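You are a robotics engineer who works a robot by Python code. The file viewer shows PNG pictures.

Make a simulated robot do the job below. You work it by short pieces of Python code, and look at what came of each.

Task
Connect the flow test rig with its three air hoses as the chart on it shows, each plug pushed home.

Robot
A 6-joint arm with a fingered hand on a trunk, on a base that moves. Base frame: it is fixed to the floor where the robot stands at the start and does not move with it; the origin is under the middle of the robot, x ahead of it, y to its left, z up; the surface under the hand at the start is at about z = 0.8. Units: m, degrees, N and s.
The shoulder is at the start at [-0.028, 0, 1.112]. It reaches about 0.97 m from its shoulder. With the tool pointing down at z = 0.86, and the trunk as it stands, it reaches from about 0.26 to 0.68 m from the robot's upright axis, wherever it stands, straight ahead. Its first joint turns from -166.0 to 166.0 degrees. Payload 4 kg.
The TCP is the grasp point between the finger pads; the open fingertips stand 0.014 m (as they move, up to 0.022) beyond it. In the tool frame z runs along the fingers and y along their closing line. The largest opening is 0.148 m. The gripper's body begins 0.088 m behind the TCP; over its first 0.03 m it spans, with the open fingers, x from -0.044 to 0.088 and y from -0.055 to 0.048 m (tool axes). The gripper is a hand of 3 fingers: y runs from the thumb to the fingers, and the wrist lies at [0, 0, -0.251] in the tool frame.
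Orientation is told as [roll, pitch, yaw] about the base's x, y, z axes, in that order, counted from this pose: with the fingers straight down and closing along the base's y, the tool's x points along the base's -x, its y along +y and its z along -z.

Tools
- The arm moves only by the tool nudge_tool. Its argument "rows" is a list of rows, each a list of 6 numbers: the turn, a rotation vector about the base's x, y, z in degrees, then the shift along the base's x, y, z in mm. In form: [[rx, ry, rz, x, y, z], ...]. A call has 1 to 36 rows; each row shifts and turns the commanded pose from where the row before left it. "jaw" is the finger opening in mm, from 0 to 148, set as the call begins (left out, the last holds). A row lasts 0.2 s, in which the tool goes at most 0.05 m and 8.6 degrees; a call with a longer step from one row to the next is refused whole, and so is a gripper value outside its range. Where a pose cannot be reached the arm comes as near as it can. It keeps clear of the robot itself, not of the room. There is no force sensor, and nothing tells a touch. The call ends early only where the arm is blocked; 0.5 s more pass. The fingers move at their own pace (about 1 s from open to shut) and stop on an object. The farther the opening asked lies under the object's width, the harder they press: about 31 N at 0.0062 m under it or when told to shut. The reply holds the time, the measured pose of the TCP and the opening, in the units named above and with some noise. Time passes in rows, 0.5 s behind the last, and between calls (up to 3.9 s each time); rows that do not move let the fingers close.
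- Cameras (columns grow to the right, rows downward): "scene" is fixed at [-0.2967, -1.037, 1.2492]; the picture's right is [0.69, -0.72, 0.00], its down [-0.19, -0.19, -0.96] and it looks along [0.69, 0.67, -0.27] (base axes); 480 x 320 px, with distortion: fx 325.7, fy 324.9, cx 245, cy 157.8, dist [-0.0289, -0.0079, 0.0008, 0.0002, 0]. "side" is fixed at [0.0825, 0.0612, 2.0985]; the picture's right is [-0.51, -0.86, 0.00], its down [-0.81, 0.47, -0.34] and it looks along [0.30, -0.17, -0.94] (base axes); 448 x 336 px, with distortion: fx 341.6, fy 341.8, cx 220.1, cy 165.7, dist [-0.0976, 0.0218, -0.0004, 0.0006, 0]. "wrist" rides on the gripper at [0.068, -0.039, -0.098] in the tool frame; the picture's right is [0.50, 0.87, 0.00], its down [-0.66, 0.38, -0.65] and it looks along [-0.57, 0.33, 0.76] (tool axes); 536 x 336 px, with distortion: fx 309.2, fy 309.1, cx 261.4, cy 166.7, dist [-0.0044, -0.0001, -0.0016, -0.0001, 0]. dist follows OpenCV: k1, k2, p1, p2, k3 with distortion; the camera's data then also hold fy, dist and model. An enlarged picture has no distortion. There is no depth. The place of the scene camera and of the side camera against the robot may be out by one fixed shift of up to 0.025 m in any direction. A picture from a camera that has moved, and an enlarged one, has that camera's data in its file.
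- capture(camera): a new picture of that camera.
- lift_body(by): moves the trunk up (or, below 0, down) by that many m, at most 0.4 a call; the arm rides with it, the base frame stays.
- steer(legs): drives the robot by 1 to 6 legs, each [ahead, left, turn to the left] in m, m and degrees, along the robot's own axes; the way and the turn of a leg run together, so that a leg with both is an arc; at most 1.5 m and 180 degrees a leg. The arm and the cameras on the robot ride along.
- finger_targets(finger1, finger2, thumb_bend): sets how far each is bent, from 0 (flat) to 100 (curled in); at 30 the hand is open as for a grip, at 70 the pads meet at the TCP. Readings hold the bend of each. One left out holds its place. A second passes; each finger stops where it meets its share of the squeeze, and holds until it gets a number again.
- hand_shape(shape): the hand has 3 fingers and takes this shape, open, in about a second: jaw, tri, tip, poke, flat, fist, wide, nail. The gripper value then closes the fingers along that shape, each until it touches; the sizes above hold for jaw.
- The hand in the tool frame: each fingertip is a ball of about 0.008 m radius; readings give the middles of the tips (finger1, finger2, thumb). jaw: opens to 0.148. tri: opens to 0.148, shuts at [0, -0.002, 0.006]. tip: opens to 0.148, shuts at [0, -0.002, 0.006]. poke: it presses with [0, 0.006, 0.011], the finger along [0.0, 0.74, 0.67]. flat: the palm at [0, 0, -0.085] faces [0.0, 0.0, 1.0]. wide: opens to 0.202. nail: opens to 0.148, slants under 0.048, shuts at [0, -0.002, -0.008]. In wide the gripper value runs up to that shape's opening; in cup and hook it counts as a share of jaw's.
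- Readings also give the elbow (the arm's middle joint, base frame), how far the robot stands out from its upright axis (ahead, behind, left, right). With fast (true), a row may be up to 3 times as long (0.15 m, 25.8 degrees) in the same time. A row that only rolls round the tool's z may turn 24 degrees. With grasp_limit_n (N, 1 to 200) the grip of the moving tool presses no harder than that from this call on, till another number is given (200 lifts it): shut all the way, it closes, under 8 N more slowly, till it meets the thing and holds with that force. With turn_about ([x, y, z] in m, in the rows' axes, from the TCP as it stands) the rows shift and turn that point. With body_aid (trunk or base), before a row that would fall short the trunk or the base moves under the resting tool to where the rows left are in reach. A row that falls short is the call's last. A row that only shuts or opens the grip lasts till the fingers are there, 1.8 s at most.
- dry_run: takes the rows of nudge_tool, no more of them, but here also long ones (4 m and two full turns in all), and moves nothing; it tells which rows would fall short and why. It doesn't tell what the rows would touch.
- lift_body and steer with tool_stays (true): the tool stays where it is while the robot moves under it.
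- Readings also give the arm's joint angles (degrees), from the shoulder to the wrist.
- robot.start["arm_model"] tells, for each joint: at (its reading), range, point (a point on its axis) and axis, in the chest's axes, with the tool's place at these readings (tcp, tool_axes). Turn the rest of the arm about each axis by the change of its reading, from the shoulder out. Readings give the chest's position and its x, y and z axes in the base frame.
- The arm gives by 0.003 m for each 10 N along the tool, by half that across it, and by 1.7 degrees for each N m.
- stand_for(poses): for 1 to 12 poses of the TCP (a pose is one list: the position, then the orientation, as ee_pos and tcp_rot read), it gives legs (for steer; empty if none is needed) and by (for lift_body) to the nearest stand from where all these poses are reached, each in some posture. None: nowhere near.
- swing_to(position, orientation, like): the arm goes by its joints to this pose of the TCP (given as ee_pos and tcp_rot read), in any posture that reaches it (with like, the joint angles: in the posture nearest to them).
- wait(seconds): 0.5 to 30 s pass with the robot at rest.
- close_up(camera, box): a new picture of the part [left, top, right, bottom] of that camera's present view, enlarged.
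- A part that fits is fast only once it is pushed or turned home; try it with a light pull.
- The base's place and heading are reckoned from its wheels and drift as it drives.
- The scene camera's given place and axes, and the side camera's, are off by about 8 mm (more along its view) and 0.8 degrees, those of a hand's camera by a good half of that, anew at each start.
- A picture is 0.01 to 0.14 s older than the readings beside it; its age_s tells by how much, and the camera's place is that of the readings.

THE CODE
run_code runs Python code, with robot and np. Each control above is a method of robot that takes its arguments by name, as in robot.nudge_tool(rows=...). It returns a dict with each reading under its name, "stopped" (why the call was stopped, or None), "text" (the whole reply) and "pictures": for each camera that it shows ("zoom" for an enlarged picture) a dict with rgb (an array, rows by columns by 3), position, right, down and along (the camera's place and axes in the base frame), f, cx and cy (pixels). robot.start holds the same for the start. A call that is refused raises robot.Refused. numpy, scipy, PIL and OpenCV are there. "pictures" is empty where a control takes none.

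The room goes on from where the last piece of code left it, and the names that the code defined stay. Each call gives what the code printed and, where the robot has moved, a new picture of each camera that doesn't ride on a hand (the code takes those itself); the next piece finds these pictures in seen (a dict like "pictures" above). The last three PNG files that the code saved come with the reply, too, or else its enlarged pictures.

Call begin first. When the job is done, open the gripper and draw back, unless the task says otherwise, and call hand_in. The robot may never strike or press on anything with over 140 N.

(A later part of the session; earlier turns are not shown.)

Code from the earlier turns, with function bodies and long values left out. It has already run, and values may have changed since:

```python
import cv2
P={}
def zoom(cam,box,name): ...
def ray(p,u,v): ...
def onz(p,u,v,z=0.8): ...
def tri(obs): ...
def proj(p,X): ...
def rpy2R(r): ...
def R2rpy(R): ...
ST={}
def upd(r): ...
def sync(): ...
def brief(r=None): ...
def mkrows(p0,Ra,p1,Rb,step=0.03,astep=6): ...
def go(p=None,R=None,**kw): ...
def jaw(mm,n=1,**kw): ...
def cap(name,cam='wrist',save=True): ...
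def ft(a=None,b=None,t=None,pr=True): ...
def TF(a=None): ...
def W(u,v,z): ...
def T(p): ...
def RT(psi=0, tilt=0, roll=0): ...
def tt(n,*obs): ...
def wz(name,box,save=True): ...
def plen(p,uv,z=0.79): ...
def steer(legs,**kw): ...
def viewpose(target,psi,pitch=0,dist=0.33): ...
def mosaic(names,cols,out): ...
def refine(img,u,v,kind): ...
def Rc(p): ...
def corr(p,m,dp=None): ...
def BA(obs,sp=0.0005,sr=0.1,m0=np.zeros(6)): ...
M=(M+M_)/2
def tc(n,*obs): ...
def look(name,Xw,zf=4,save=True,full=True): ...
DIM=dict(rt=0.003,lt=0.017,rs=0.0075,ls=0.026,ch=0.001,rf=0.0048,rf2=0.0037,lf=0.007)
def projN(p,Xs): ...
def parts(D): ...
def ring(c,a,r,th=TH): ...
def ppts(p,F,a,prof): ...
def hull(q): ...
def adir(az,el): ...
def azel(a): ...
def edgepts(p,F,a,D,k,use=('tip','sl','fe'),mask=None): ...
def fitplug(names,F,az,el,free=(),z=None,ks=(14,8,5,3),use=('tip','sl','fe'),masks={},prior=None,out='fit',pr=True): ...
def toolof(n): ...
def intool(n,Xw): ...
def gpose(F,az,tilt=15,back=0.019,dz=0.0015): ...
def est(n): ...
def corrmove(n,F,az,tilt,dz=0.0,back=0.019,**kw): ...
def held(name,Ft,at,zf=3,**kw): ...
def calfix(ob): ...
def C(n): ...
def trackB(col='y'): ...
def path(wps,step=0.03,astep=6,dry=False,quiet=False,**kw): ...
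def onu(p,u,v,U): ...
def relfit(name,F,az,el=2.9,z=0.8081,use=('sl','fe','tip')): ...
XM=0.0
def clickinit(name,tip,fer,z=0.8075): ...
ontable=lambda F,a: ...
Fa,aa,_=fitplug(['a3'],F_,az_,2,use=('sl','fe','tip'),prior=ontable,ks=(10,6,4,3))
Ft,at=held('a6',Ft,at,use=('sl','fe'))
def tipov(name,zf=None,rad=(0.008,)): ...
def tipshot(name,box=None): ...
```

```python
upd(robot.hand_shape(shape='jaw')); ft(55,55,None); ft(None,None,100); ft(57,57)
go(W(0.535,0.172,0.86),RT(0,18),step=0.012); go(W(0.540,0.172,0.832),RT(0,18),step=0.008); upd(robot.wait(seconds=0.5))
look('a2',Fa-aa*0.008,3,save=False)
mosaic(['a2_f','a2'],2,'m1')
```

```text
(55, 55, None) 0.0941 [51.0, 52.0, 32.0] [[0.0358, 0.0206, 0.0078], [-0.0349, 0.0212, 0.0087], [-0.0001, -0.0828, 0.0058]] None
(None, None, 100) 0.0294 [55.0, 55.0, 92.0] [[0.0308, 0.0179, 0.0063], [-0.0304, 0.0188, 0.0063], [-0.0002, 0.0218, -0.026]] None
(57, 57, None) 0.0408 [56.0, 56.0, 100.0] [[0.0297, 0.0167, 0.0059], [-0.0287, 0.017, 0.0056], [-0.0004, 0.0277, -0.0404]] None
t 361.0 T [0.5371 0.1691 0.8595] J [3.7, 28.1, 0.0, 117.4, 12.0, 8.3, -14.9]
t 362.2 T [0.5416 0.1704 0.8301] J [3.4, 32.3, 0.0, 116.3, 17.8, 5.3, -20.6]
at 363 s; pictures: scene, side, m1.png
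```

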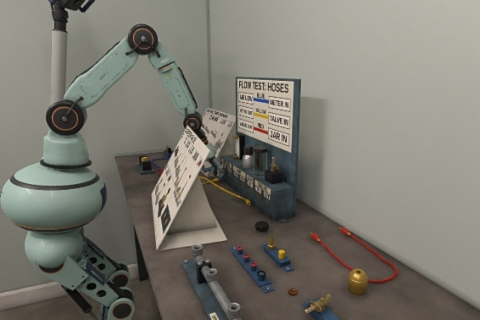

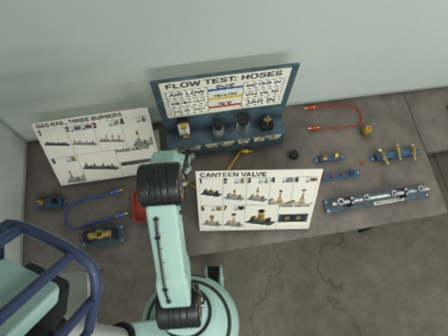

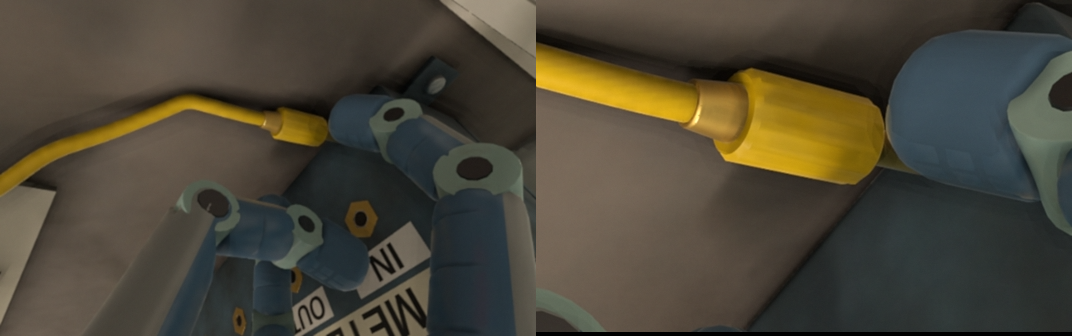

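```python
def cmask(rgb,col):
    h=cv2.cvtColor(cv2.GaussianBlur(rgb,(3,3),0),cv2.COLOR_RGB2HSV).astype(int); H,S_,V_=h[...,0],h[...,1],h[...,2]
    if col=='y': return (H>=20)&(H<=32)&(S_>185)&(V_>50)
    if col=='r': return ((H<=7)|(H>=172))&(S_>150)&(V_>35)
    if col=='b': return (H>=106)&(H<=122)&(S_>165)&(V_>35)
def autoinit(name,F,az,col,el=0,rng=0.009,arng=15,axes=None,pitch=False):
    c=C(name); m=cmask(P[name]['rgb'],col).astype(np.uint8)
    rpx=c['f']*0.0045/np.linalg.norm(F-c['position']); k=cv2.getStructuringElement(cv2.MORPH_ELLIPSE,(int(2*rpx*0.8)|1,)*2)
    m=cv2.morphologyEx(m,cv2.MORPH_OPEN,k)[::2,::2].astype(np.float32); wgt=m-0.25
    axes=axes or (W(1,0,0),W(0,1,0)); best=(-1e9,)
    prof=parts(DIM)['sl']
    for da in np.arange(-arng,arng+0.1,3):
        a=adir(az,el+da) if pitch else adir(az+da,el)
        h=hull(ppts(c,F,a,prof)); J=np.array([(proj(c,F+e*0.001)-proj(c,F))/0.001 for e in axes]).T
        t=np.zeros(wgt.shape,np.float32); cv2.fillConvexPoly(t,np.round(h/2).astype(np.int32),1)
        pad=70; sc=cv2.matchTemplate(cv2.copyMakeBorder(wgt,pad,pad,pad,pad,cv2.BORDER_CONSTANT,value=-0.1),t,cv2.TM_CCORR)
        yy,xx=np.mgrid[-pad:pad+1,-pad:pad+1]*2; d=np.linalg.solve(J,np.array([xx.ravel(),yy.ravel()],float)); s=np.where(np.hypot(*d)<rng,sc.ravel(),-1e9); j=np.argmax(s)
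        if s[j]>best[0]: best=(s[j],F+axes[0]*d[0,j]+axes[1]*d[1,j],a)
    return best[1],best[2]
def tablefit(name,F,az,col,rng=0.009,use=('sl','fe','tip'),**kw):
    F_,a_=autoinit(name,F,az,col,rng=rng,**kw)
    F2,a2,_=fitplug([name],F_,azel(a_)[0],0,use=use,prior=lambda F,a:ontable(F,a)+[a[2]/0.01],ks=(10,6,4,3),out=None)
    return F2,a2
Fa,aa=tablefit('a2',Fa,5,'y',use=('sl','fe')); mosaic(['o_a2'],1,'m1')
```

```text
F [0.5707 0.1779 0.8082] az,el [4.84 2.21] med 0.13 {}
at 363 s; pictures: m1.png
```

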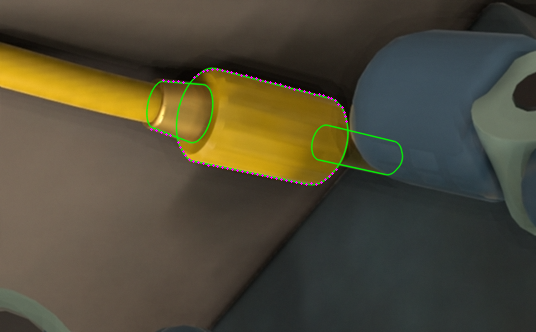

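```python
az=4.5
p,R=gpose(Fa,az,18,0.016); p[2]=0.8145; tp,_=toolof('a2'); d=p-tp; d[2]=p[2]-(tp[2]+ST['p'][2])/2; print(T(p),T(d)*1000)
go(ST['cp']+d,R,step=0.005,astep=2); upd(robot.wait(seconds=0.7))
look('a3',Fa-aa*0.008,3,save=False)
F3,a3=tablefit('a3',Fa,az,'y'); print('tool',T(toolof('a3')[0]),T(ST['p']),'pinch in tool',intool('a3',F3-a3*0.016))
e=intool('a3',F3-a3*0.016); go(ST['cp']+ST['cR'][:,0]*e[0]*0.8,None,quiet=True)
ft(61,61); ft(63,63); look('a4',Fa-aa*0.008,3,save=False)
go(ST['cp']+[0,0,-0.003],None,step=0.001); print(ST['r']['fingertips']); look('a5',Fa-aa*0.008,3,save=False)
ft(67,67); print(T(ST['p'])); look('a6',Fa-aa*0.008,3,save=False)
mosaic(['o_a3','a4','a5','a6'],2,'m1')
```

```text
[0.5444 0.1759 0.8145] [  4.061    6.4425 -15.7857]
t 364.0 T [0.545  0.1758 0.8151] J [3.4, 34.7, 0.0, 114.9, 34.5, 5.1, -41.4]
F [0.5781 0.1749 0.8073] az,el [-5.83 -0.54] med 1.35 {}
tool [0.5449 0.1759 0.8169] [0.5451 0.1757 0.8151] pinch in tool [-0.0006  0.0135  0.0144]
(61, 61, None) 0.037 [61.0, 61.0, 100.0] [[0.0217, 0.0127, 0.0061], [-0.0198, 0.0122, 0.0061], [0.0008, 0.0279, -0.0381]] None
(63, 63, None) 0.0363 [63.0, 63.0, 100.0] [[0.0181, 0.011, 0.0059], [-0.0179, 0.0096, 0.0062], [0.0008, 0.0279, -0.0381]] None
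t 368.1 T [0.5455 0.1756 0.8126] J [3.4, 35.2, 0.0, 114.6, 35.8, 4.9, -42.7]
[[0.0181, 0.011, 0.0059], [-0.0179, 0.0096, 0.0062], [0.0004, 0.0285, -0.0393]]
(67, 67, None) 0.0379 [64.0, 65.0, 100.0] [[0.0149, 0.0075, 0.008], [-0.0128, 0.0074, 0.0082], [0.0004, 0.0285, -0.0393]] None
[0.546  0.1745 0.8148]
at 369 s; pictures: scene, side, m1.png
```

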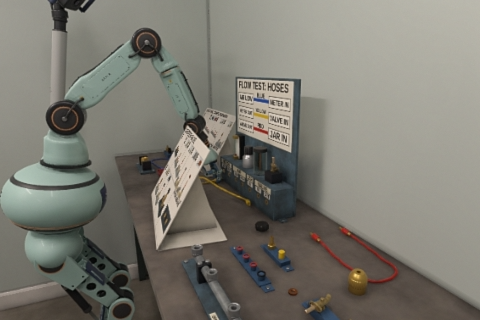

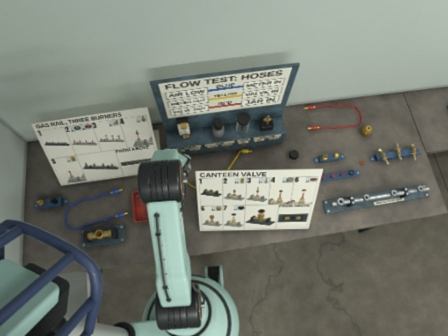

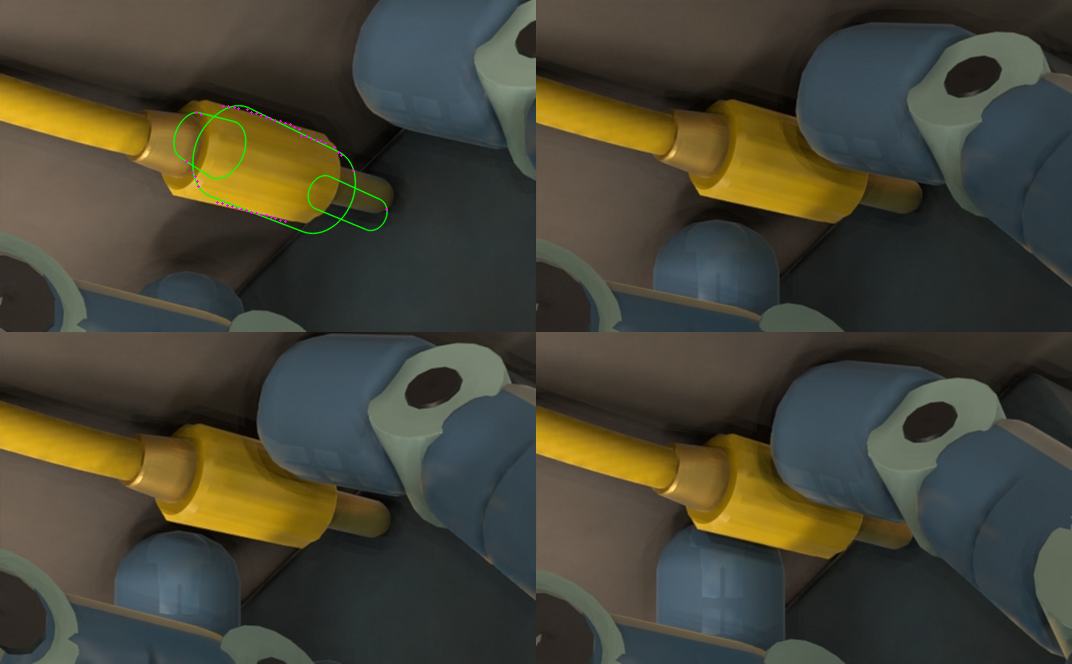

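```python
go(ST['cp']+[0,0,0.004],None,step=0.001); print(ST['r']['bend'],ST['r']['fingertips'][:2]); look('a4',Fa-aa*0.008,3,save=False)
go(ST['cp']+W(-0.002,0,0.010),None,step=0.002); upd(robot.wait(seconds=0.5)); print(ST['r']['bend'],ST['r']['fingertips'][:2])
Ft=np.array([0,0.0235,0.0155]); at=np.array([0,0.965,0.26])
Ft,at=held('a6',Ft,at,use=('sl','fe'))
mosaic(['a4_f','a4','a6_f','o_a6'],2,'m1')
```

```text
t 370.3 T [0.5467 0.1758 0.8159] J [3.5, 34.6, 0.0, 115.0, 35.6, 5.1, -42.5]
[62.0, 64.0, 100.0] [[0.0209, 0.008, 0.0105], [-0.0146, 0.0076, 0.0088]]
t 371.7 T [0.5456 0.1751 0.8258] J [3.4, 33.2, 0.0, 115.3, 28.7, 6.0, -35.5]
[60.0, 64.0, 99.0] [[0.0231, 0.0072, 0.0102], [-0.0146, 0.0076, 0.0088]]
held F [ 8.9 19.9  4.4] pinch [-0.   3.9  9.6] tip [16.5 33.3  0.1] pitch -18.0 yaw 28.1
at 372 s; pictures: scene, side, m1.png
```

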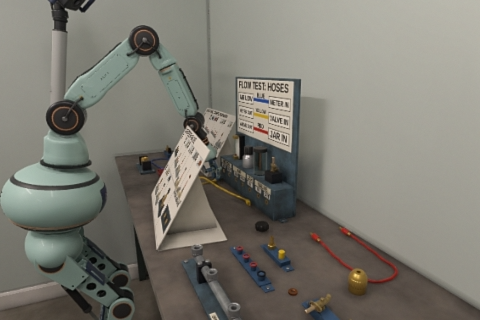

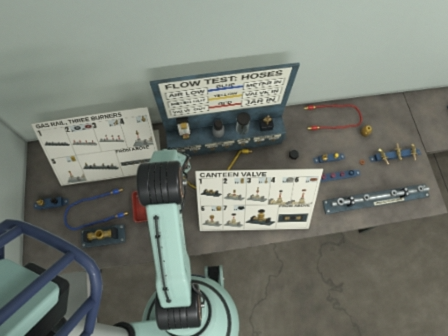

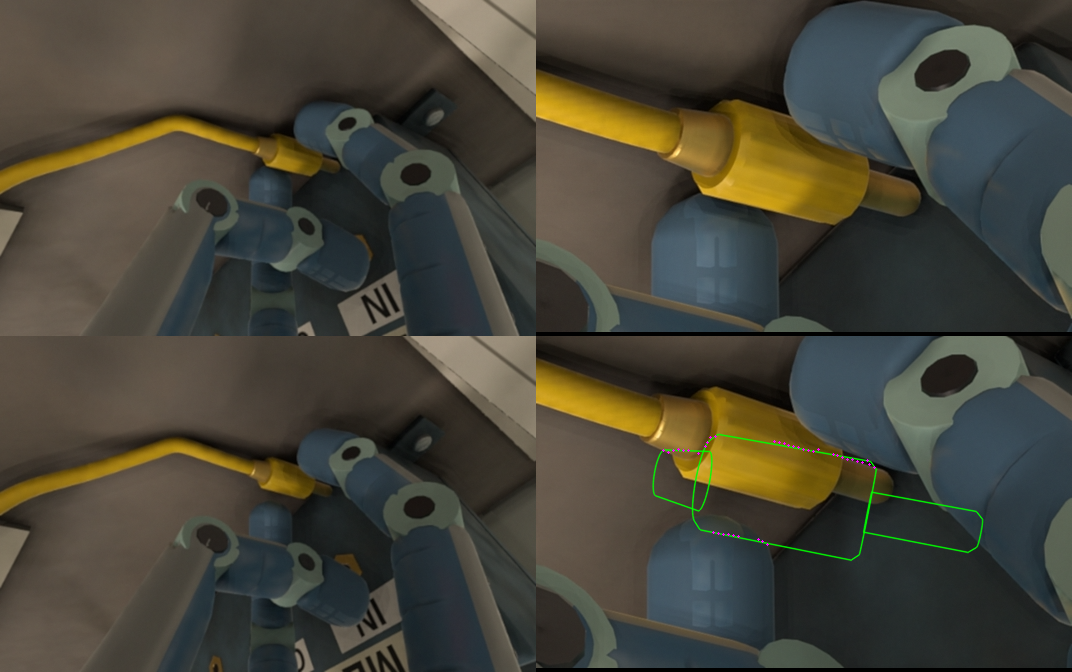

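```python
ft(56,56); go(W(0.51,0.175,0.88),RT(2,18),step=0.012)
def nailready(w=30):
    ft(45,45,None,pr=False); ft(None,None,45,pr=False); upd(robot.hand_shape(shape='nail')); jaw(w,2); ft(None,None,100,pr=False); upd(robot.wait(seconds=0.5)); print(ST['r']['bend'],ST['r']['fingertips'])
go(W(0.50,0.175,0.92),RT(2,12),step=0.012); nailready(32)
go(W(0.535,0.176,0.86),RT(4,18),step=0.012); go(W(0.545,0.176,0.822),RT(4,18),step=0.008); upd(robot.wait(seconds=0.5))
look('a2',Fa-aa*0.008,3,save=False)
m=cmask(P['a3']['rgb'],'y'); P['mk']={'rgb':np.dstack([m*255]*3).astype(np.uint8)}
print(cv2.cvtColor(P['a3']['rgb'],cv2.COLOR_RGB2HSV)[[130,150,170,190,200],[230,250,270,250,290]])
mosaic(['a2_f','a2','mk'],2,'m1')
```

```text
(56, 56, None) 0.0393 [56.0, 56.0, 100.0] [[0.0308, 0.0172, 0.0065], [-0.029, 0.0157, 0.0067], [-0.0001, 0.0275, -0.0379]] None
t 374.8 T [0.5124 0.1747 0.8785] J [3.7, 23.5, 0.0, 122.2, 17.4, 8.6, -22.4]
t 376.1 T [0.5025 0.173  0.9206] J [3.7, 18.5, 0.0, 118.7, 5.2, 22.4, -10.2]
[66.0, 66.0, 100.0] [[0.0211, 0.0118, -0.0083], [-0.0213, 0.0125, -0.008], [-0.0002, 0.0278, -0.0378]]
t 385.5 T [0.5375 0.175  0.8599] J [3.7, 28.1, 0.0, 117.3, 18.6, 8.9, -25.6]
t 386.9 T [0.5483 0.175  0.8227] J [3.4, 33.9, 0.0, 114.8, 28.0, 5.8, -34.8]
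[[ 22 207 132]
 [ 22 210 153]
 [ 22 210 153]
 [ 23 221 189]
 [ 23 240 170]]
at 387 s; pictures: scene, side, m1.png
```

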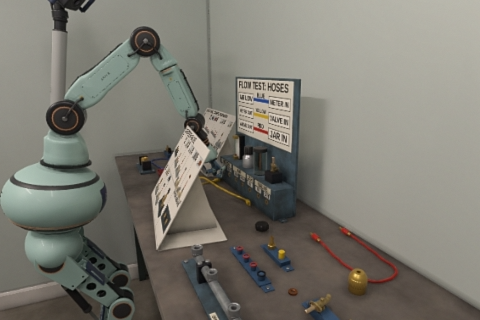

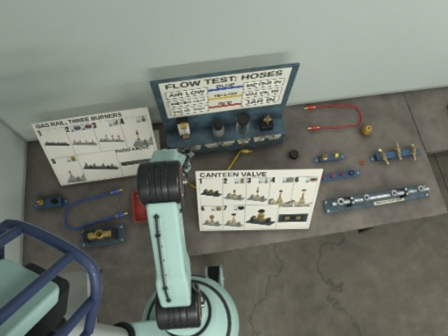

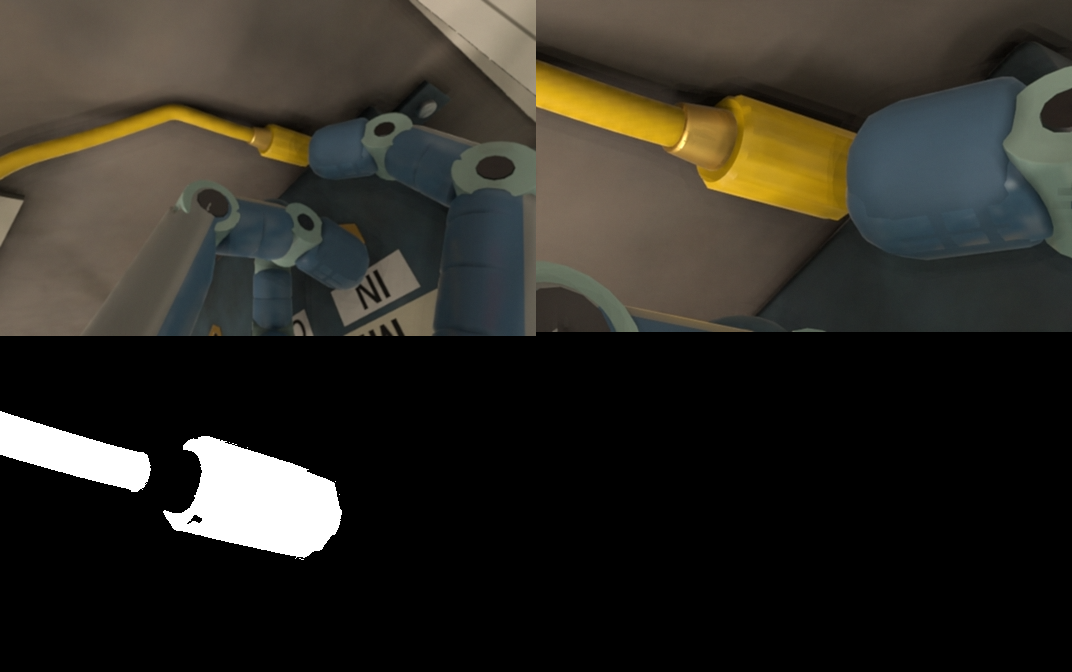

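```python
def autoinit(name,F,az,col,el=0,rng=0.009,arng=15,axes=None,pitch=False):
    c=C(name); m=cmask(P[name]['rgb'],col)[::2,::2].astype(np.float32)
    axes=axes or (W(1,0,0),W(0,1,0)); best=(-1e9,); pr_=parts(DIM)
    hs=cv2.cvtColor(P[name]['rgb'],cv2.COLOR_RGB2HSV)[::2,::2].astype(int)
    fing=(hs[...,0]>35)&(hs[...,0]<125)&(hs[...,2]>45)&(m==0)&(hs[...,1]>25)
    wgt=(2*m-1)*(~fing); wgt=wgt.astype(np.float32)
    for da in np.arange(-arng,arng+0.1,3):
        a=adir(az,el+da) if pitch else adir(az+da,el)
        h=hull(ppts(c,F,a,pr_['sl'])); J=np.array([(proj(c,F+e*0.001)-proj(c,F))/0.001 for e in axes]).T
        t=np.zeros(wgt.shape,np.float32); cv2.fillConvexPoly(t,np.round(h/2).astype(np.int32),1)
        dl=cv2.dilate(t,np.ones((11,11)))-t; t=t-0.8*dl
        back=(c['position']-F)@a<-0.025
        if back: cv2.fillConvexPoly(t,np.round(hull(ppts(c,F,a,pr_['fe']))/2).astype(np.int32),-0.3)
        pad=70; sc=cv2.matchTemplate(cv2.copyMakeBorder(wgt,pad,pad,pad,pad,cv2.BORDER_CONSTANT,value=-0.5),t,cv2.TM_CCORR)
        yy,xx=np.mgrid[-pad:pad+1,-pad:pad+1]*2; d=np.linalg.solve(J,np.array([xx.ravel(),yy.ravel()],float)); s=np.where(np.hypot(*d)<rng,sc.ravel(),-1e9); j=np.argmax(s)
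        if s[j]>best[0]: best=(s[j],F+axes[0]*d[0,j]+axes[1]*d[1,j],a)
    return best[1],best[2]
tablefit('a3',Fa,4.5,'y')
Fa,aa=tablefit('a2',Fa,4.5,'y',use=('sl','fe')); az=4.5
GN=np.array([0,0.008,-0.008]); R=RT(az,18)
p=Fa-adir(az,0)*0.017-R@GN; p[2]=0.8035; tp,_=toolof('a2'); d=p-tp; d[2]=p[2]-(tp[2]+ST['p'][2])/2; print(T(p),T(d)*1000)
go(ST['cp']+d,R,step=0.004,astep=2); upd(robot.wait(seconds=0.5))
for k in range(3):
    look('n%d'%k,Fa-aa*0.008,3,save=False); F3,a3=tablefit('n%d'%k,Fa,az,'y',use=('sl','fe'),rng=0.005,arng=6)
    print('tool',T(toolof('n%d'%k)[0]),T(ST['p']),'pinch in tool',intool('n%d'%k,F3-a3*0.017),ST['r']['fingertips'][:2])
    if k<2: go(ST['cp']+[0,0,-0.0015],None,quiet=True); upd(robot.wait(seconds=0.5))
mosaic(['o_a3','o_n0','o_n1','o_n2'],2,'m1')
```

```text
F [0.5716 0.1782 0.8089] az,el [5.97 3.87] med 0.32 {}
F [0.5711 0.1776 0.8081] az,el [3.43 1.88] med 0.29 {}
[0.5491 0.1758 0.8035] [  2.3612   0.824  -19.1933]
t 388.7 T [0.5505 0.1737 0.8015] J [3.4, 36.9, 0.0, 113.5, 38.5, 4.5, -45.8]
F [0.5714 0.1766 0.8086] az,el [4.33 3.08] med 0.39 {}
tool [0.5501 0.1737 0.8025] [0.5505 0.1738 0.8017] pinch in tool [ 0.0013  0.0058 -0.0036] [[0.0211, 0.0118, -0.0083], [-0.0213, 0.0125, -0.008]]
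F [0.5708 0.1754 0.808 ] az,el [3.82 1.55] med 0.39 {}
tool [0.5497 0.1724 0.8   ] [0.55   0.1751 0.8011] pinch in tool [ 0.0015  0.0063 -0.0058] [[0.0211, 0.0118, -0.0083], [-0.0213, 0.0125, -0.008]]
F [0.5733 0.1773 0.8093] az,el [6.78 4.74] med 0.25 {}
tool [0.551  0.1748 0.8009] [0.5503 0.1753 0.7988] pinch in tool [ 0.0001  0.0074 -0.005 ] [[0.0211, 0.0118, -0.0083], [-0.0213, 0.0125, -0.008]]
at 391 s; pictures: scene, side, m1.png
```

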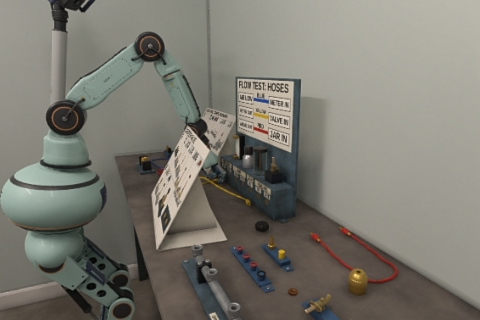

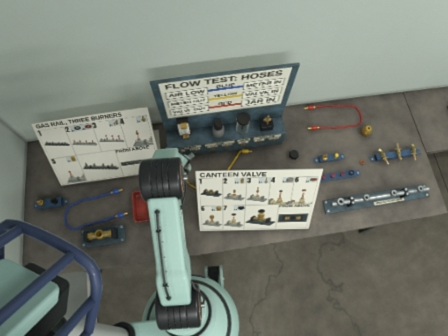

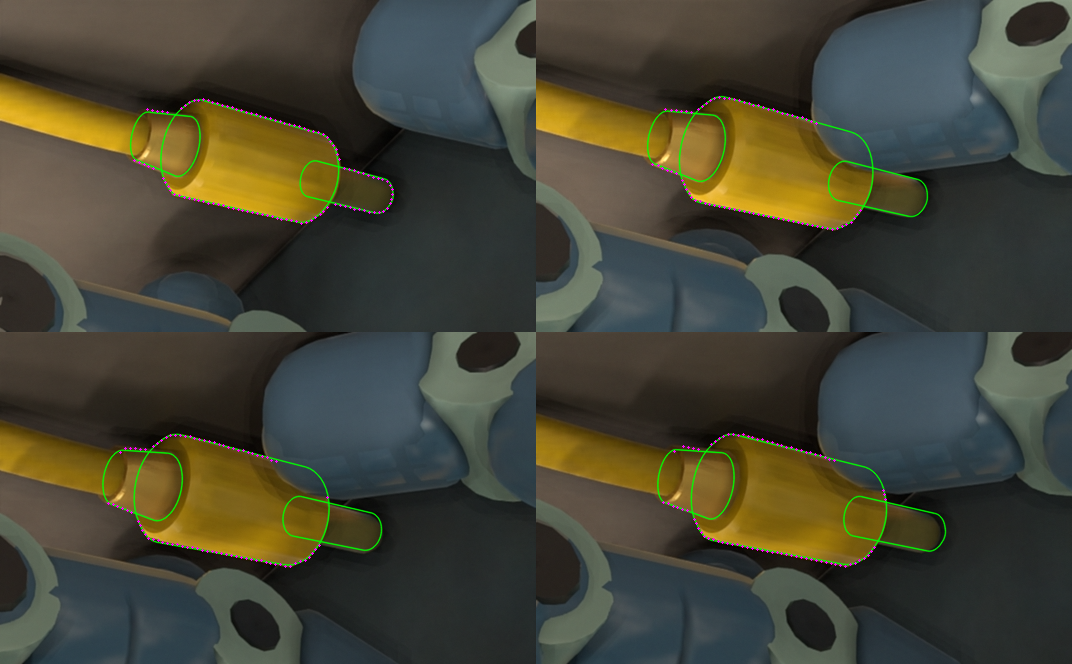

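```python
go(ST['cp']+W(0,0.0008,0.002),None,quiet=True); upd(robot.wait(seconds=0.5)); print(T(ST['p']))
ft(84,84); upd(robot.wait(seconds=0.5)); print(T(ST['p']),ST['r']['bend'],ST['r']['fingertips'])
look('a4',Fa-aa*0.008,3,save=False)
go(ST['cp']+W(-0.002,0,0.014),None,step=0.003); upd(robot.wait(seconds=0.5)); print(ST['r']['bend'],ST['r']['fingertips'][:2])
look('a5',Fa-aa*0.008+[0,0,0.014],3,save=False)
mosaic(['a4_f','a4','a5_f','a5'],2,'m1')
```

```text
[0.5507 0.1751 0.8016]
(84, 84, None) 0.0327 [70.0, 70.0, 100.0] [[0.0124, 0.0065, 0.0], [-0.0116, 0.0059, 0.0], [0.0003, 0.0282, -0.0397]] None
[0.55   0.1751 0.8084] [70.0, 70.0, 100.0] [[0.0124, 0.0065, 0.0], [-0.0116, 0.0059, 0.0], [0.0005, 0.0282, -0.0383]]
t 395.1 T [0.5464 0.1745 0.8143] J [3.5, 34.9, 0.0, 114.5, 32.8, 5.4, -40.2]
[69.0, 69.0, 100.0] [[0.011, 0.0041, 0.0043], [-0.0117, 0.0039, 0.004]]
at 396 s; pictures: scene, side, m1.png
```

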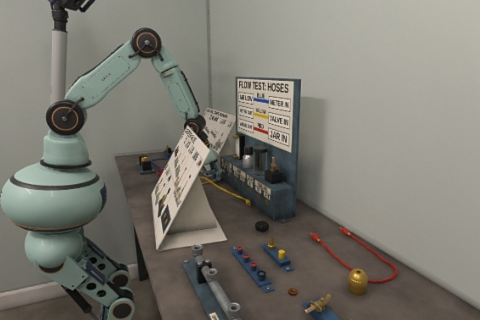

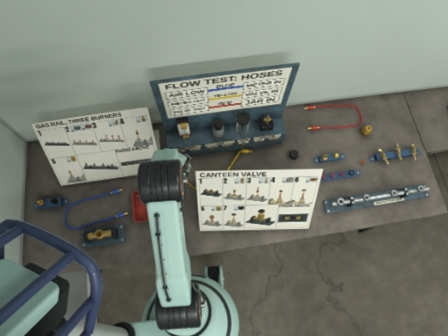

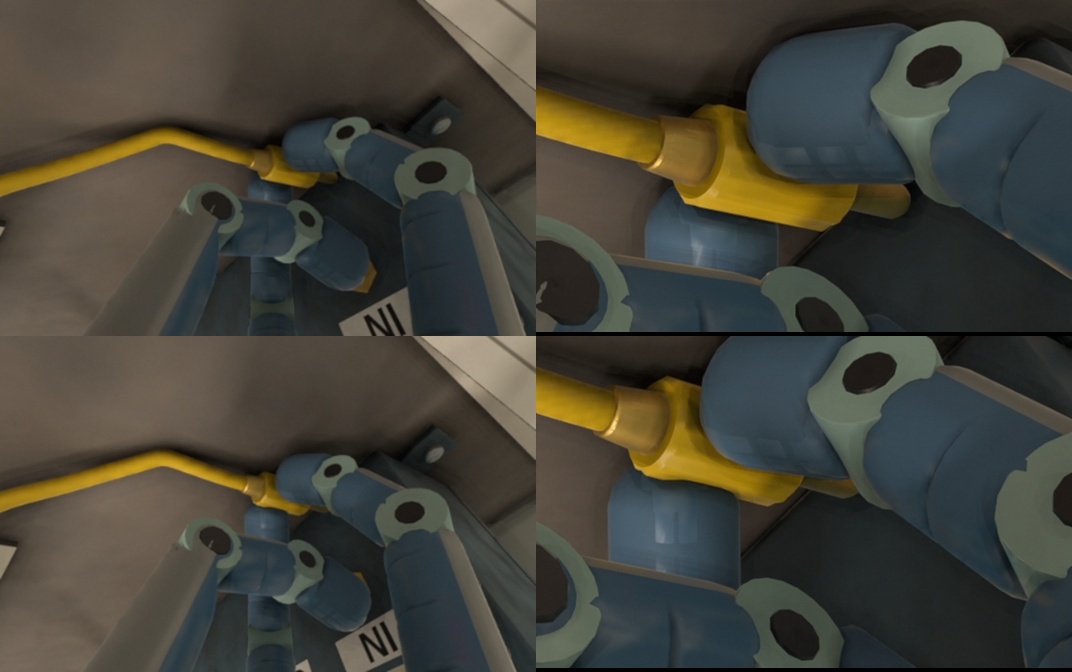

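```python
go(ST['cp']+W(-0.003,0,0.015),None,step=0.003); upd(robot.wait(seconds=0.5)); print(ST['r']['bend'],ST['r']['fingertips'][:2])
def held(name,Ft,at,col,zf=3,use=('sl','fe'),auto=True,xm=None,**kw):
    q=cap(name+'_f',save=False); tp,tR=toolof(name+'_f'); u,v=proj(corr(q,M),tp+tR@(Ft-at*0.008)); w=536/zf;h=336/zf
    wz(name,[u-w/2,v-h/2,u+w/2,v+h/2],save=False)
    tp,tR=toolof(name); tips=np.array(ST['r']['fingertips']); xm=XM if xm is None else xm
    F,a=tp+tR@Ft,tR@at
    if auto: F,a=autoinit(name,F,azel(a)[0],col,el=azel(a)[1],rng=0.008,arng=12,axes=(tR[:,1],tR[:,2]),pitch=True)
    def prior(F,a):
        f=tR.T@(F-tp); b=tR.T@a; g=f-b*0.017
        return [(g[0]-xm)/0.00005,b[0]/0.006]
    F,a,_=fitplug([name],F,*azel(a),prior=prior,pr=False,out=None,use=use,ks=(8,5,3),**kw)
    f=tR.T@(F-tp); b=tR.T@a; c=tips[:2].mean(0); s=(c-f)@b; o=(c-f-s*b); dn=np.array([0,-b[2],b[1]])
    print('held F',(f*1000).round(1),'pitch %.1f yaw %.1f'%(np.degrees(np.arctan2(b[2],b[1])),np.degrees(np.arcsin(b[0]))),'| tips %.1f mm behind front, plug %.1f mm beyond tips'%(-s*1000,-o@dn*1000),'tips',(tips[:2]*1000).round(1).tolist())
    mosaic([name+'_f','o_'+name],2,'m1')
    return f,b
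Ft,at=held('a6',np.array([0,0.021,0.012]),np.array([0,0.965,0.26]),'y')
```

```text
t 397.3 T [0.5438 0.1754 0.8303] J [3.4, 32.6, 0.0, 115.4, 26.4, 6.5, -33.6]
[69.0, 69.0, 100.0] [[0.011, 0.0041, 0.0043], [-0.0114, 0.0021, 0.0042]]
held F [-0.2 16.7 10.9] pitch 12.5 yaw -0.4 | tips 14.7 mm behind front, plug 3.6 mm beyond tips tips [[11.0, 4.1, 4.3], [-11.4, 2.1, 4.2]]
at 398 s; pictures: scene, side, m1.png
```

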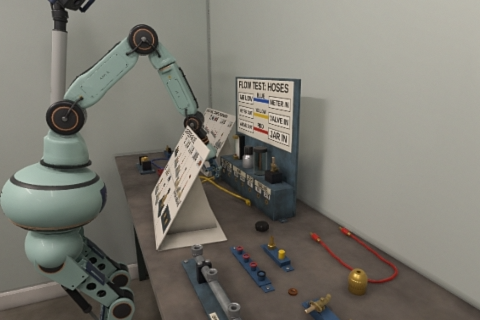

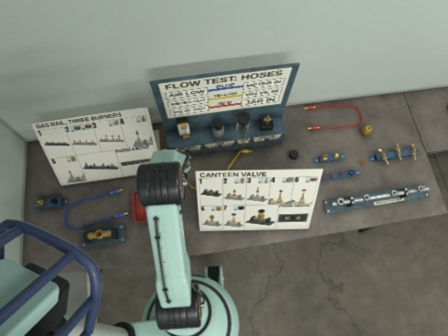

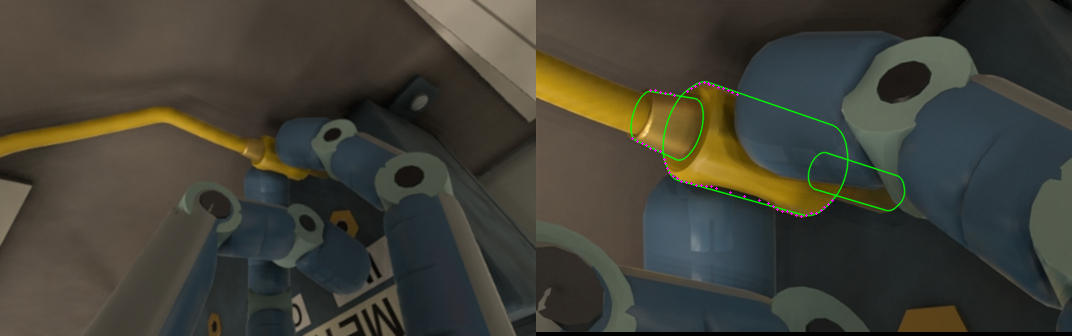

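```python
AZP=0.3
def plugR(at,roll,el=0,az=None):
    R=RT(AZP if az is None else az,np.degrees(np.arctan2(at[2],at[1]))+el,roll); return R
def plugpose(tip,roll,Ft,at,**kw):
    R=plugR(at,roll,**kw); return tip-R@(Ft+at*0.016),R
PORT={1:W(0.5885,0.169,0.850),2:W(0.589,0.1055,0.850),3:W(0.5895,0.042,0.850)}
p,R=plugpose(PORT[2]+W(-0.028,0.045,0),-8,Ft,at); go(p,R,step=0.006,astep=1.5); upd(robot.wait(seconds=0.5))
Ft,at=held('b0',Ft,at,'y')
p,R=plugpose(PORT[2]+W(-0.028,0.02,0),-12,Ft,at); go(p,R,step=0.006,astep=1.5); upd(robot.wait(seconds=0.5))
Ft,at=held('b1',Ft,at,'y')
zoom("side",[140,120,240,195],'sb'); zoom('scene',[190,140,270,195],'sa')
mosaic(['b0_f','b1_f','sb','sa'],2,'m1')
```

```text
t 399.9 T [0.5284 0.1507 0.8573] J [1.6, 29.0, 0.0, 114.5, -25.3, 16.9, 20.8]
held F [ 0.  19.5  9.7] pitch -5.7 yaw 0.1 | tips 15.1 mm behind front, plug 6.9 mm beyond tips tips [[9.9, 4.7, 4.3], [-11.6, 2.9, 4.5]]
t 404.9 T [0.5276 0.1259 0.8602] J [2.1, 36.2, 0.0, 97.3, -16.8, 44.8, 10.7]
held F [-0.  19.6  5.8] pitch -23.9 yaw -0.1 | tips 14.2 mm behind front, plug 8.0 mm beyond tips tips [[9.9, 4.8, 4.5], [-10.4, 1.9, 4.0]]
sb (333, 448, 3) {'position': [0.0824, 0.0612, 2.0985], 'right': [-0.5057, -0.8627, 0.0], 'down': [-0.8098, 0.4746, -0.345], 'along': [0.2976, -0.1745, -0.9386], 'f': 1506.0, 'cx': 357.9, 'cy': 202.8, 'age_s': 0.095}
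sa (320, 480, 3) {'position': [-0.2968, -1.037, 1.2492], 'right': [0.6927, -0.7212, 0.0], 'down': [-0.1949, -0.1872, -0.9628], 'along': [0.6944, 0.6669, -0.2703], 'f': 1888.1, 'cx': 326.9, 'cy': 103.4, 'age_s': 0.11}
at 406 s; pictures: scene, side, sb.png, sa.png, m1.png
```

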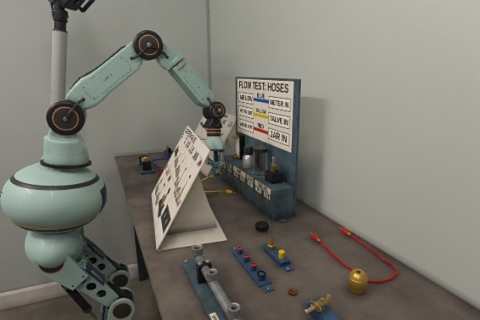

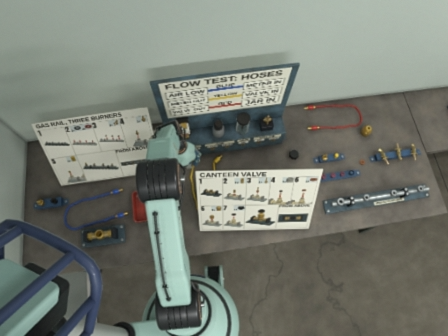

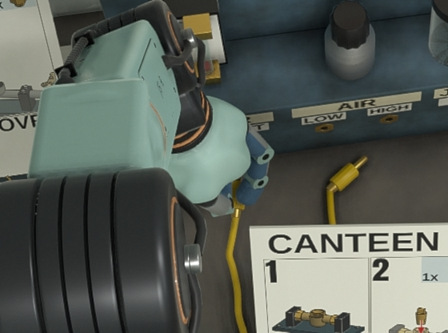

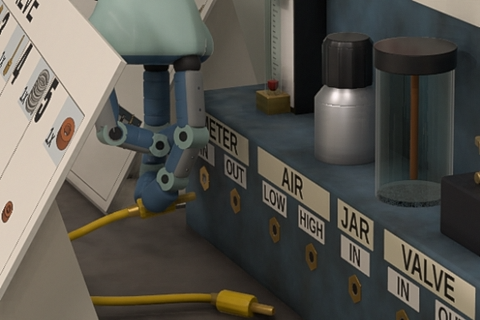

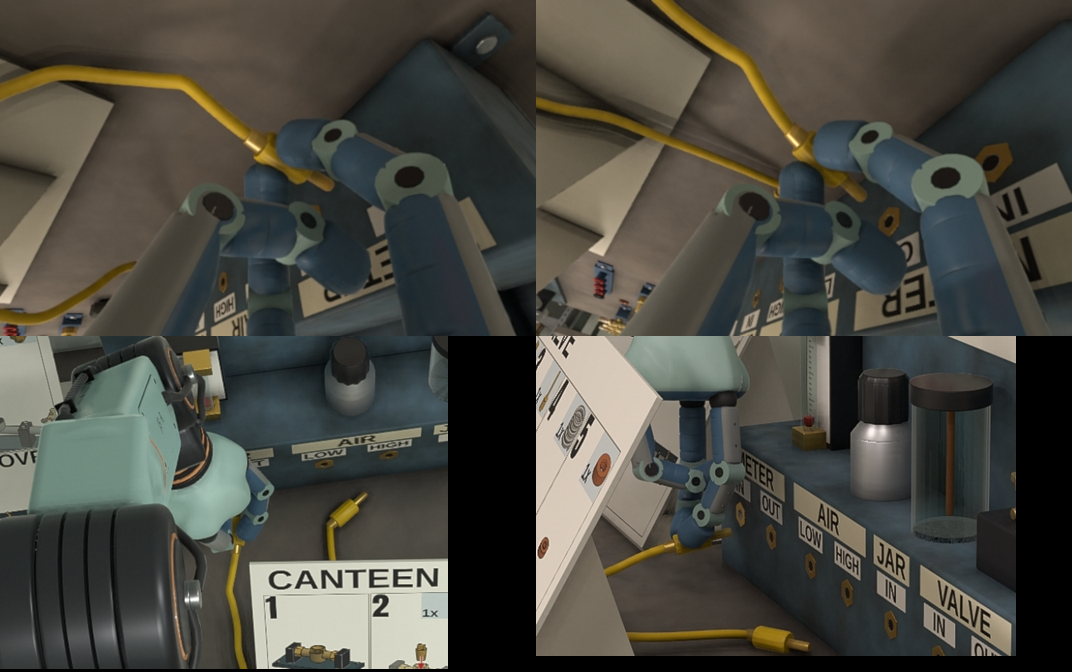

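```python
Gp=np.array([0,0.0035,0.006])
def pinchgo(pw,R,**kw): return go(pw-R@Gp,R,**kw)
pw=ST['cp']+ST['cR']@Gp; print(T(pw))
pinchgo(pw,RT(AZP,5,-12),step=0.004,astep=1.5); upd(robot.wait(seconds=0.5))
at=np.array([0,np.cos(np.radians(-13)),np.sin(np.radians(-13))]); Ft=np.array([0,0.019,0.008])
Ft,at=held('b0',Ft,at,'y',use=('sl','fe','tip')); print(azel(toolof('b0')[1]@at))
pinchgo(pw,RT(AZP,15,-12),step=0.004,astep=1.5); upd(robot.wait(seconds=0.5))
at=np.array([0,np.cos(np.radians(-3)),np.sin(np.radians(-3))]); Ft=np.array([0,0.019,0.010])
Ft,at=held('b1',Ft,at,'y',use=('sl','fe','tip')); print(azel(toolof('b1')[1]@at))
zoom('scene',[195,150,255,190],'sa')
mosaic(['o_b0','b1_f','o_b1','sa'],2,'m1')
```

```text
[0.5294 0.1264 0.8552]
t 408.3 T [0.5283 0.125  0.8618] J [2.3, 31.2, 0.0, 107.9, -23.8, 29.0, 17.4]
held F [-0.1 20.1  7.2] pitch -19.9 yaw -0.2 | tips 14.8 mm behind front, plug 8.5 mm beyond tips tips [[9.9, 4.8, 4.5], [-10.4, 1.9, 4.0]]
(np.float64(5.374894698849552), np.float64(24.44214843611992))
t 410.4 T [0.5281 0.1241 0.8613] J [2.9, 28.3, 0.0, 116.8, -44.2, 14.9, 37.3]
held F [ 0.2 20.1  7.2] pitch -20.5 yaw 0.6 | tips 14.7 mm behind front, plug 8.6 mm beyond tips tips [[9.9, 4.8, 4.5], [-10.4, 1.9, 4.0]]
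(np.float64(9.0591052559137), np.float64(34.56465184259283))
sa (320, 480, 3) {'position': [-0.2968, -1.037, 1.2492], 'right': [0.6927, -0.7212, 0.0], 'down': [-0.1949, -0.1872, -0.9628], 'along': [0.6944, 0.6669, -0.2703], 'f': 2596.2, 'cx': 399.3, 'cy': 62.3, 'age_s': 0.123}
at 411 s; pictures: scene, side, sa.png, m1.png
```

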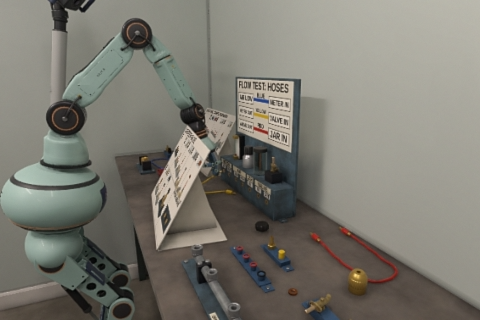

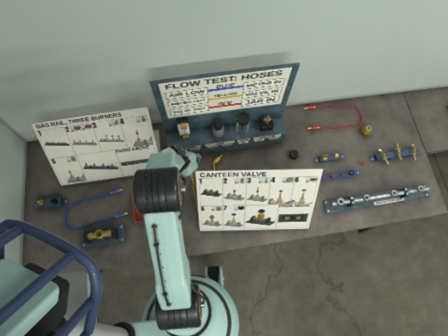

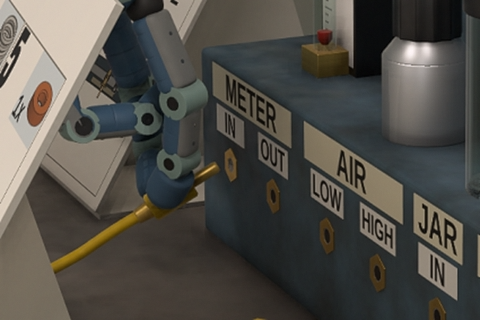

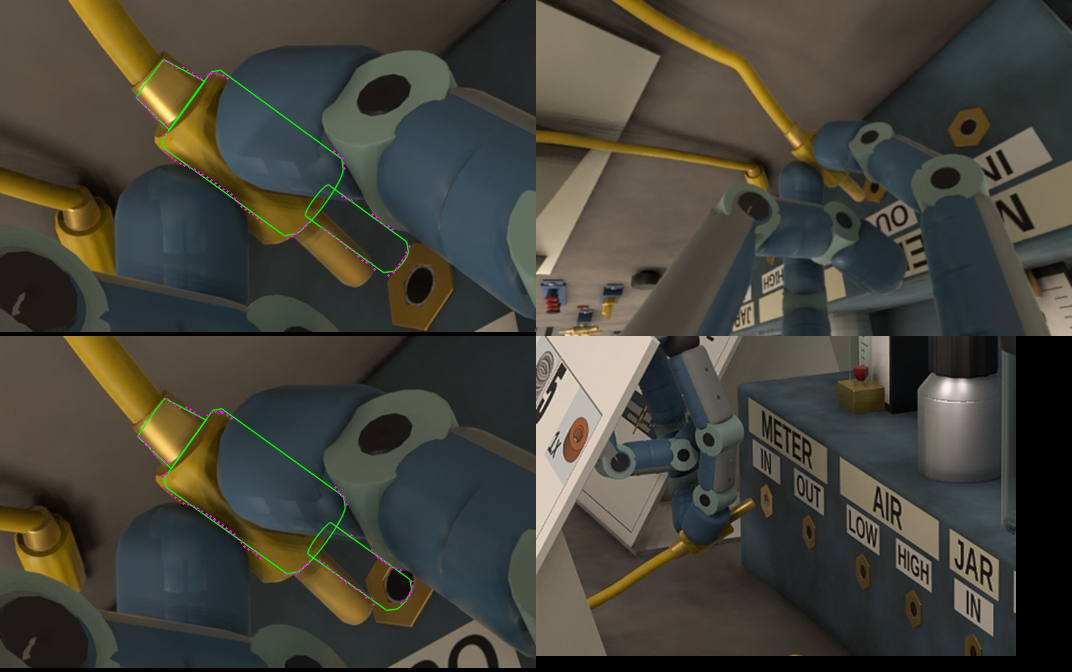

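```python
def fitheld(name,Ft,pitch,col,use=('sl','fe','tip'),yaw=0,xm=0.0,ks=(8,5,3),ysd=0.03,tips=None):
    tp,tR=toolof(name); at=np.array([np.sin(np.radians(yaw)),np.cos(np.radians(pitch)),np.sin(np.radians(pitch))]); at/=np.linalg.norm(at)
    def prior(F,a):
        f=tR.T@(F-tp); b=tR.T@a; g=f-b*0.016
        return [(g[0]-xm)/0.00005,b[0]/ysd]
    F,a,_=fitplug([name],tp+tR@Ft,*azel(tR@at),prior=prior,pr=False,out=None,use=use,ks=ks)
    tips=np.array(ST['r']['fingertips']) if tips is None else tips
    f=tR.T@(F-tp); b=tR.T@a; c=tips[:2].mean(0); s=(c-f)@b; o=(c-f-s*b); dn=np.array([0,-b[2],b[1]])
    print('held F',(f*1000).round(1),'pitch %.1f yaw %.1f'%(np.degrees(np.arctan2(b[2],b[1])),np.degrees(np.arcsin(b[0]))),'| tips %.1f behind front, plug %.1f beyond tips'%(-s*1000,-o@dn*1000),'az,el',np.round(azel(a),1),'tip',T(F+a*0.016))
    return f,b
def clickheld(name,tip,fer,xm=0.0):
    tp,tR=toolof(name); c=C(name); out=[]
    for uv in (tip,fer):
        o,d=ray(c,*uv); o=tR.T@(o-tp); d=tR.T@d; out.append(o+d*(xm-o[0])/d[0])
    a=out[0]-out[1]; L=np.linalg.norm(a); a/=L; print('len',L)
    return (out[0]+out[1])/2+a*0.008,np.degrees(np.arctan2(a[2],a[1]))
F_,pi_=clickheld('b1',(361,280),(152,79)); Ft,at=fitheld('b1',F_,pi_,'y')
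F_,pi_=clickheld('b0',(361,278),(150,76)); fitheld('b0',F_,pi_,'y')
mosaic(['o_b0','o_b1'],2,'m1')
```

```text
len 0.043738411705891184
held F [-0.3 16.   2.1] pitch -34.2 yaw -0.9 | tips 11.7 behind front, plug 5.4 beyond tips az,el [12.2 48.1] tip [0.5532 0.1263 0.8751]
len 0.044033623385299404
held F [-1.  17.2  2.8] pitch -29.9 yaw -3.4 | tips 12.7 behind front, plug 5.7 beyond tips az,el [ 4.3 34.9] tip [0.5575 0.1247 0.8693]
at 411 s; pictures: m1.png
```

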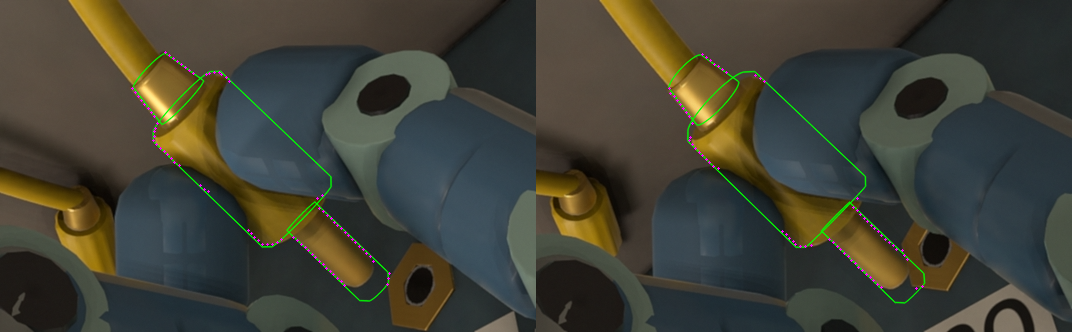

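```python
pinchgo(W(0.535,0.145,0.835),RT(0,12,0),step=0.005,astep=2)
pinchgo(W(0.540,0.145,0.8135),RT(0,15,0),step=0.003,astep=2); upd(robot.wait(seconds=0.5)); cap('b0',save=False); print(ST['r']['fingertips'])
ft(57,57); cap('b1',save=False)
go(W(0.51,0.17,0.90),RT(0,10,0),step=0.01); upd(robot.wait(seconds=0.5)); cap('b2',save=False)
zoom("side",[140,120,280,210],'sb')
mosaic(['b0','b1','b2','sb'],2,'m1')
```

```text
t 412.8 T [0.5318 0.1417 0.8388] J [6.7, 31.9, 0.0, 112.5, 8.4, 15.6, -14.6]
t 414.6 T [0.538  0.1432 0.8194] J [6.7, 34.2, 0.0, 113.6, 16.4, 9.5, -22.5]
[[0.0083, 0.0055, 0.0036], [-0.0108, 0.0021, 0.0043], [-0.0002, 0.0286, -0.0395]]
(57, 57, None) 0.0398 [56.0, 56.0, 100.0] [[0.0292, 0.0171, 0.0058], [-0.0306, 0.0167, 0.0063], [-0.0004, 0.028, -0.0391]] None
t 418.8 T [0.5139 0.1676 0.8991] J [3.6, 22.9, 0.0, 114.9, 2.5, 24.1, -5.8]
sb (333, 448, 3) {'position': [0.0824, 0.0612, 2.0985], 'right': [-0.5057, -0.8627, 0.0], 'down': [-0.8098, 0.4746, -0.345], 'along': [0.2976, -0.1745, -0.9386], 'f': 1086.2, 'cx': 256.5, 'cy': 168.5, 'age_s': 0.108}
at 419 s; pictures: scene, side, sb.png, m1.png
```

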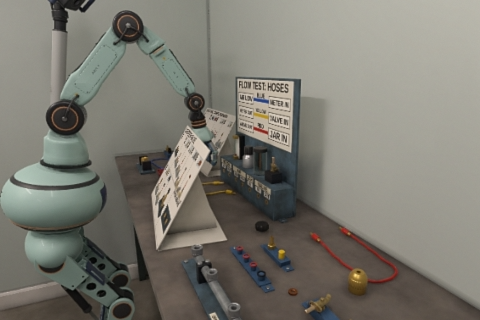

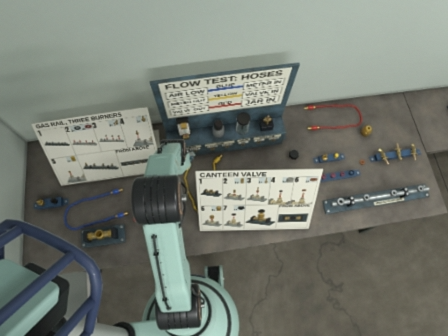

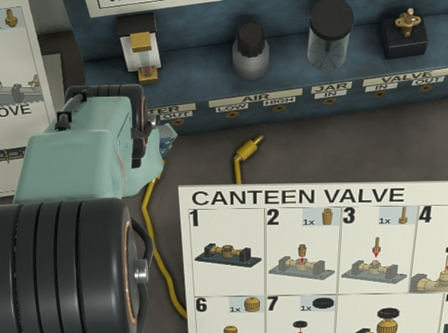

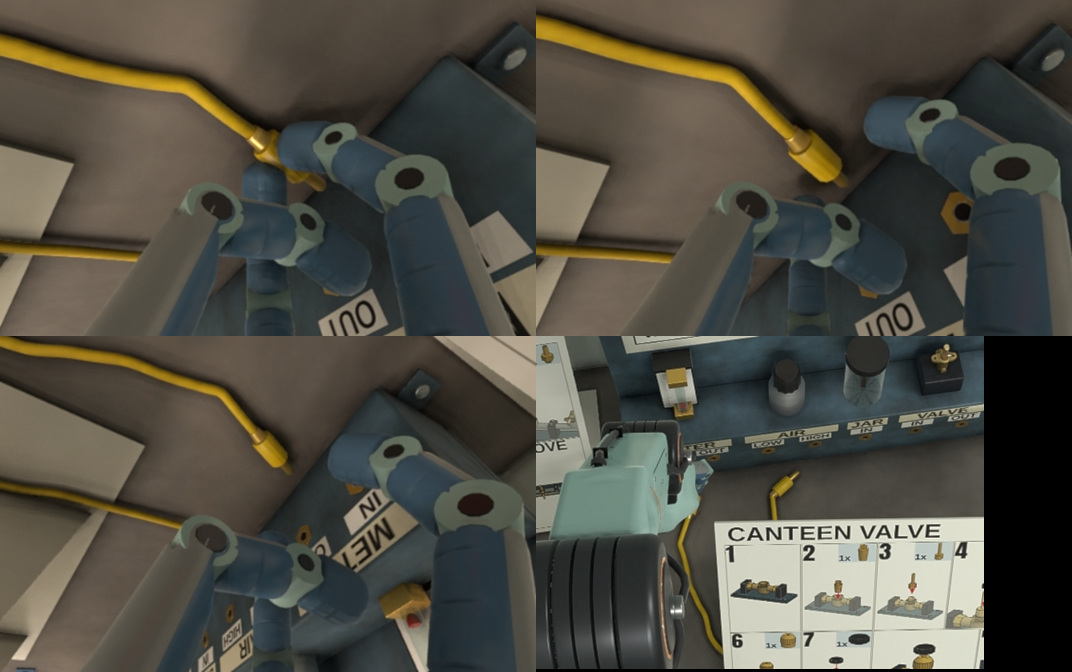

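```python
go(W(0.48,0.23,0.96),RT(0,0,0),step=0.015)
ft(45,45,None,pr=False); upd(robot.hand_shape(shape='jaw'))
go(W(0.48,0.24,0.96),RT(-60,0,0),step=0.015,astep=5); upd(robot.wait(seconds=0.5)); cap('c0',save=False)
go(W(0.47,0.24,0.96),RT(0,0,0),step=0.015,astep=5); upd(robot.wait(seconds=0.5)); cap('c1',save=False)
mosaic(['c0','c1'],2,'m1')
```

```text
t 420.9 T [0.482  0.2286 0.9605] J [-4.2, 17.1, 0.0, 110.7, -1.1, 44.0, 4.9]
t 425.7 T [0.4833 0.2389 0.9608] J [-5.3, 17.6, 0.0, 110.1, -1.1, 44.3, 66.3]
t 428.9 T [0.4714 0.2366 0.9611] J [-5.3, 16.0, 0.0, 112.5, -1.3, 43.1, 6.3]
at 429 s; pictures: scene, side, m1.png
```

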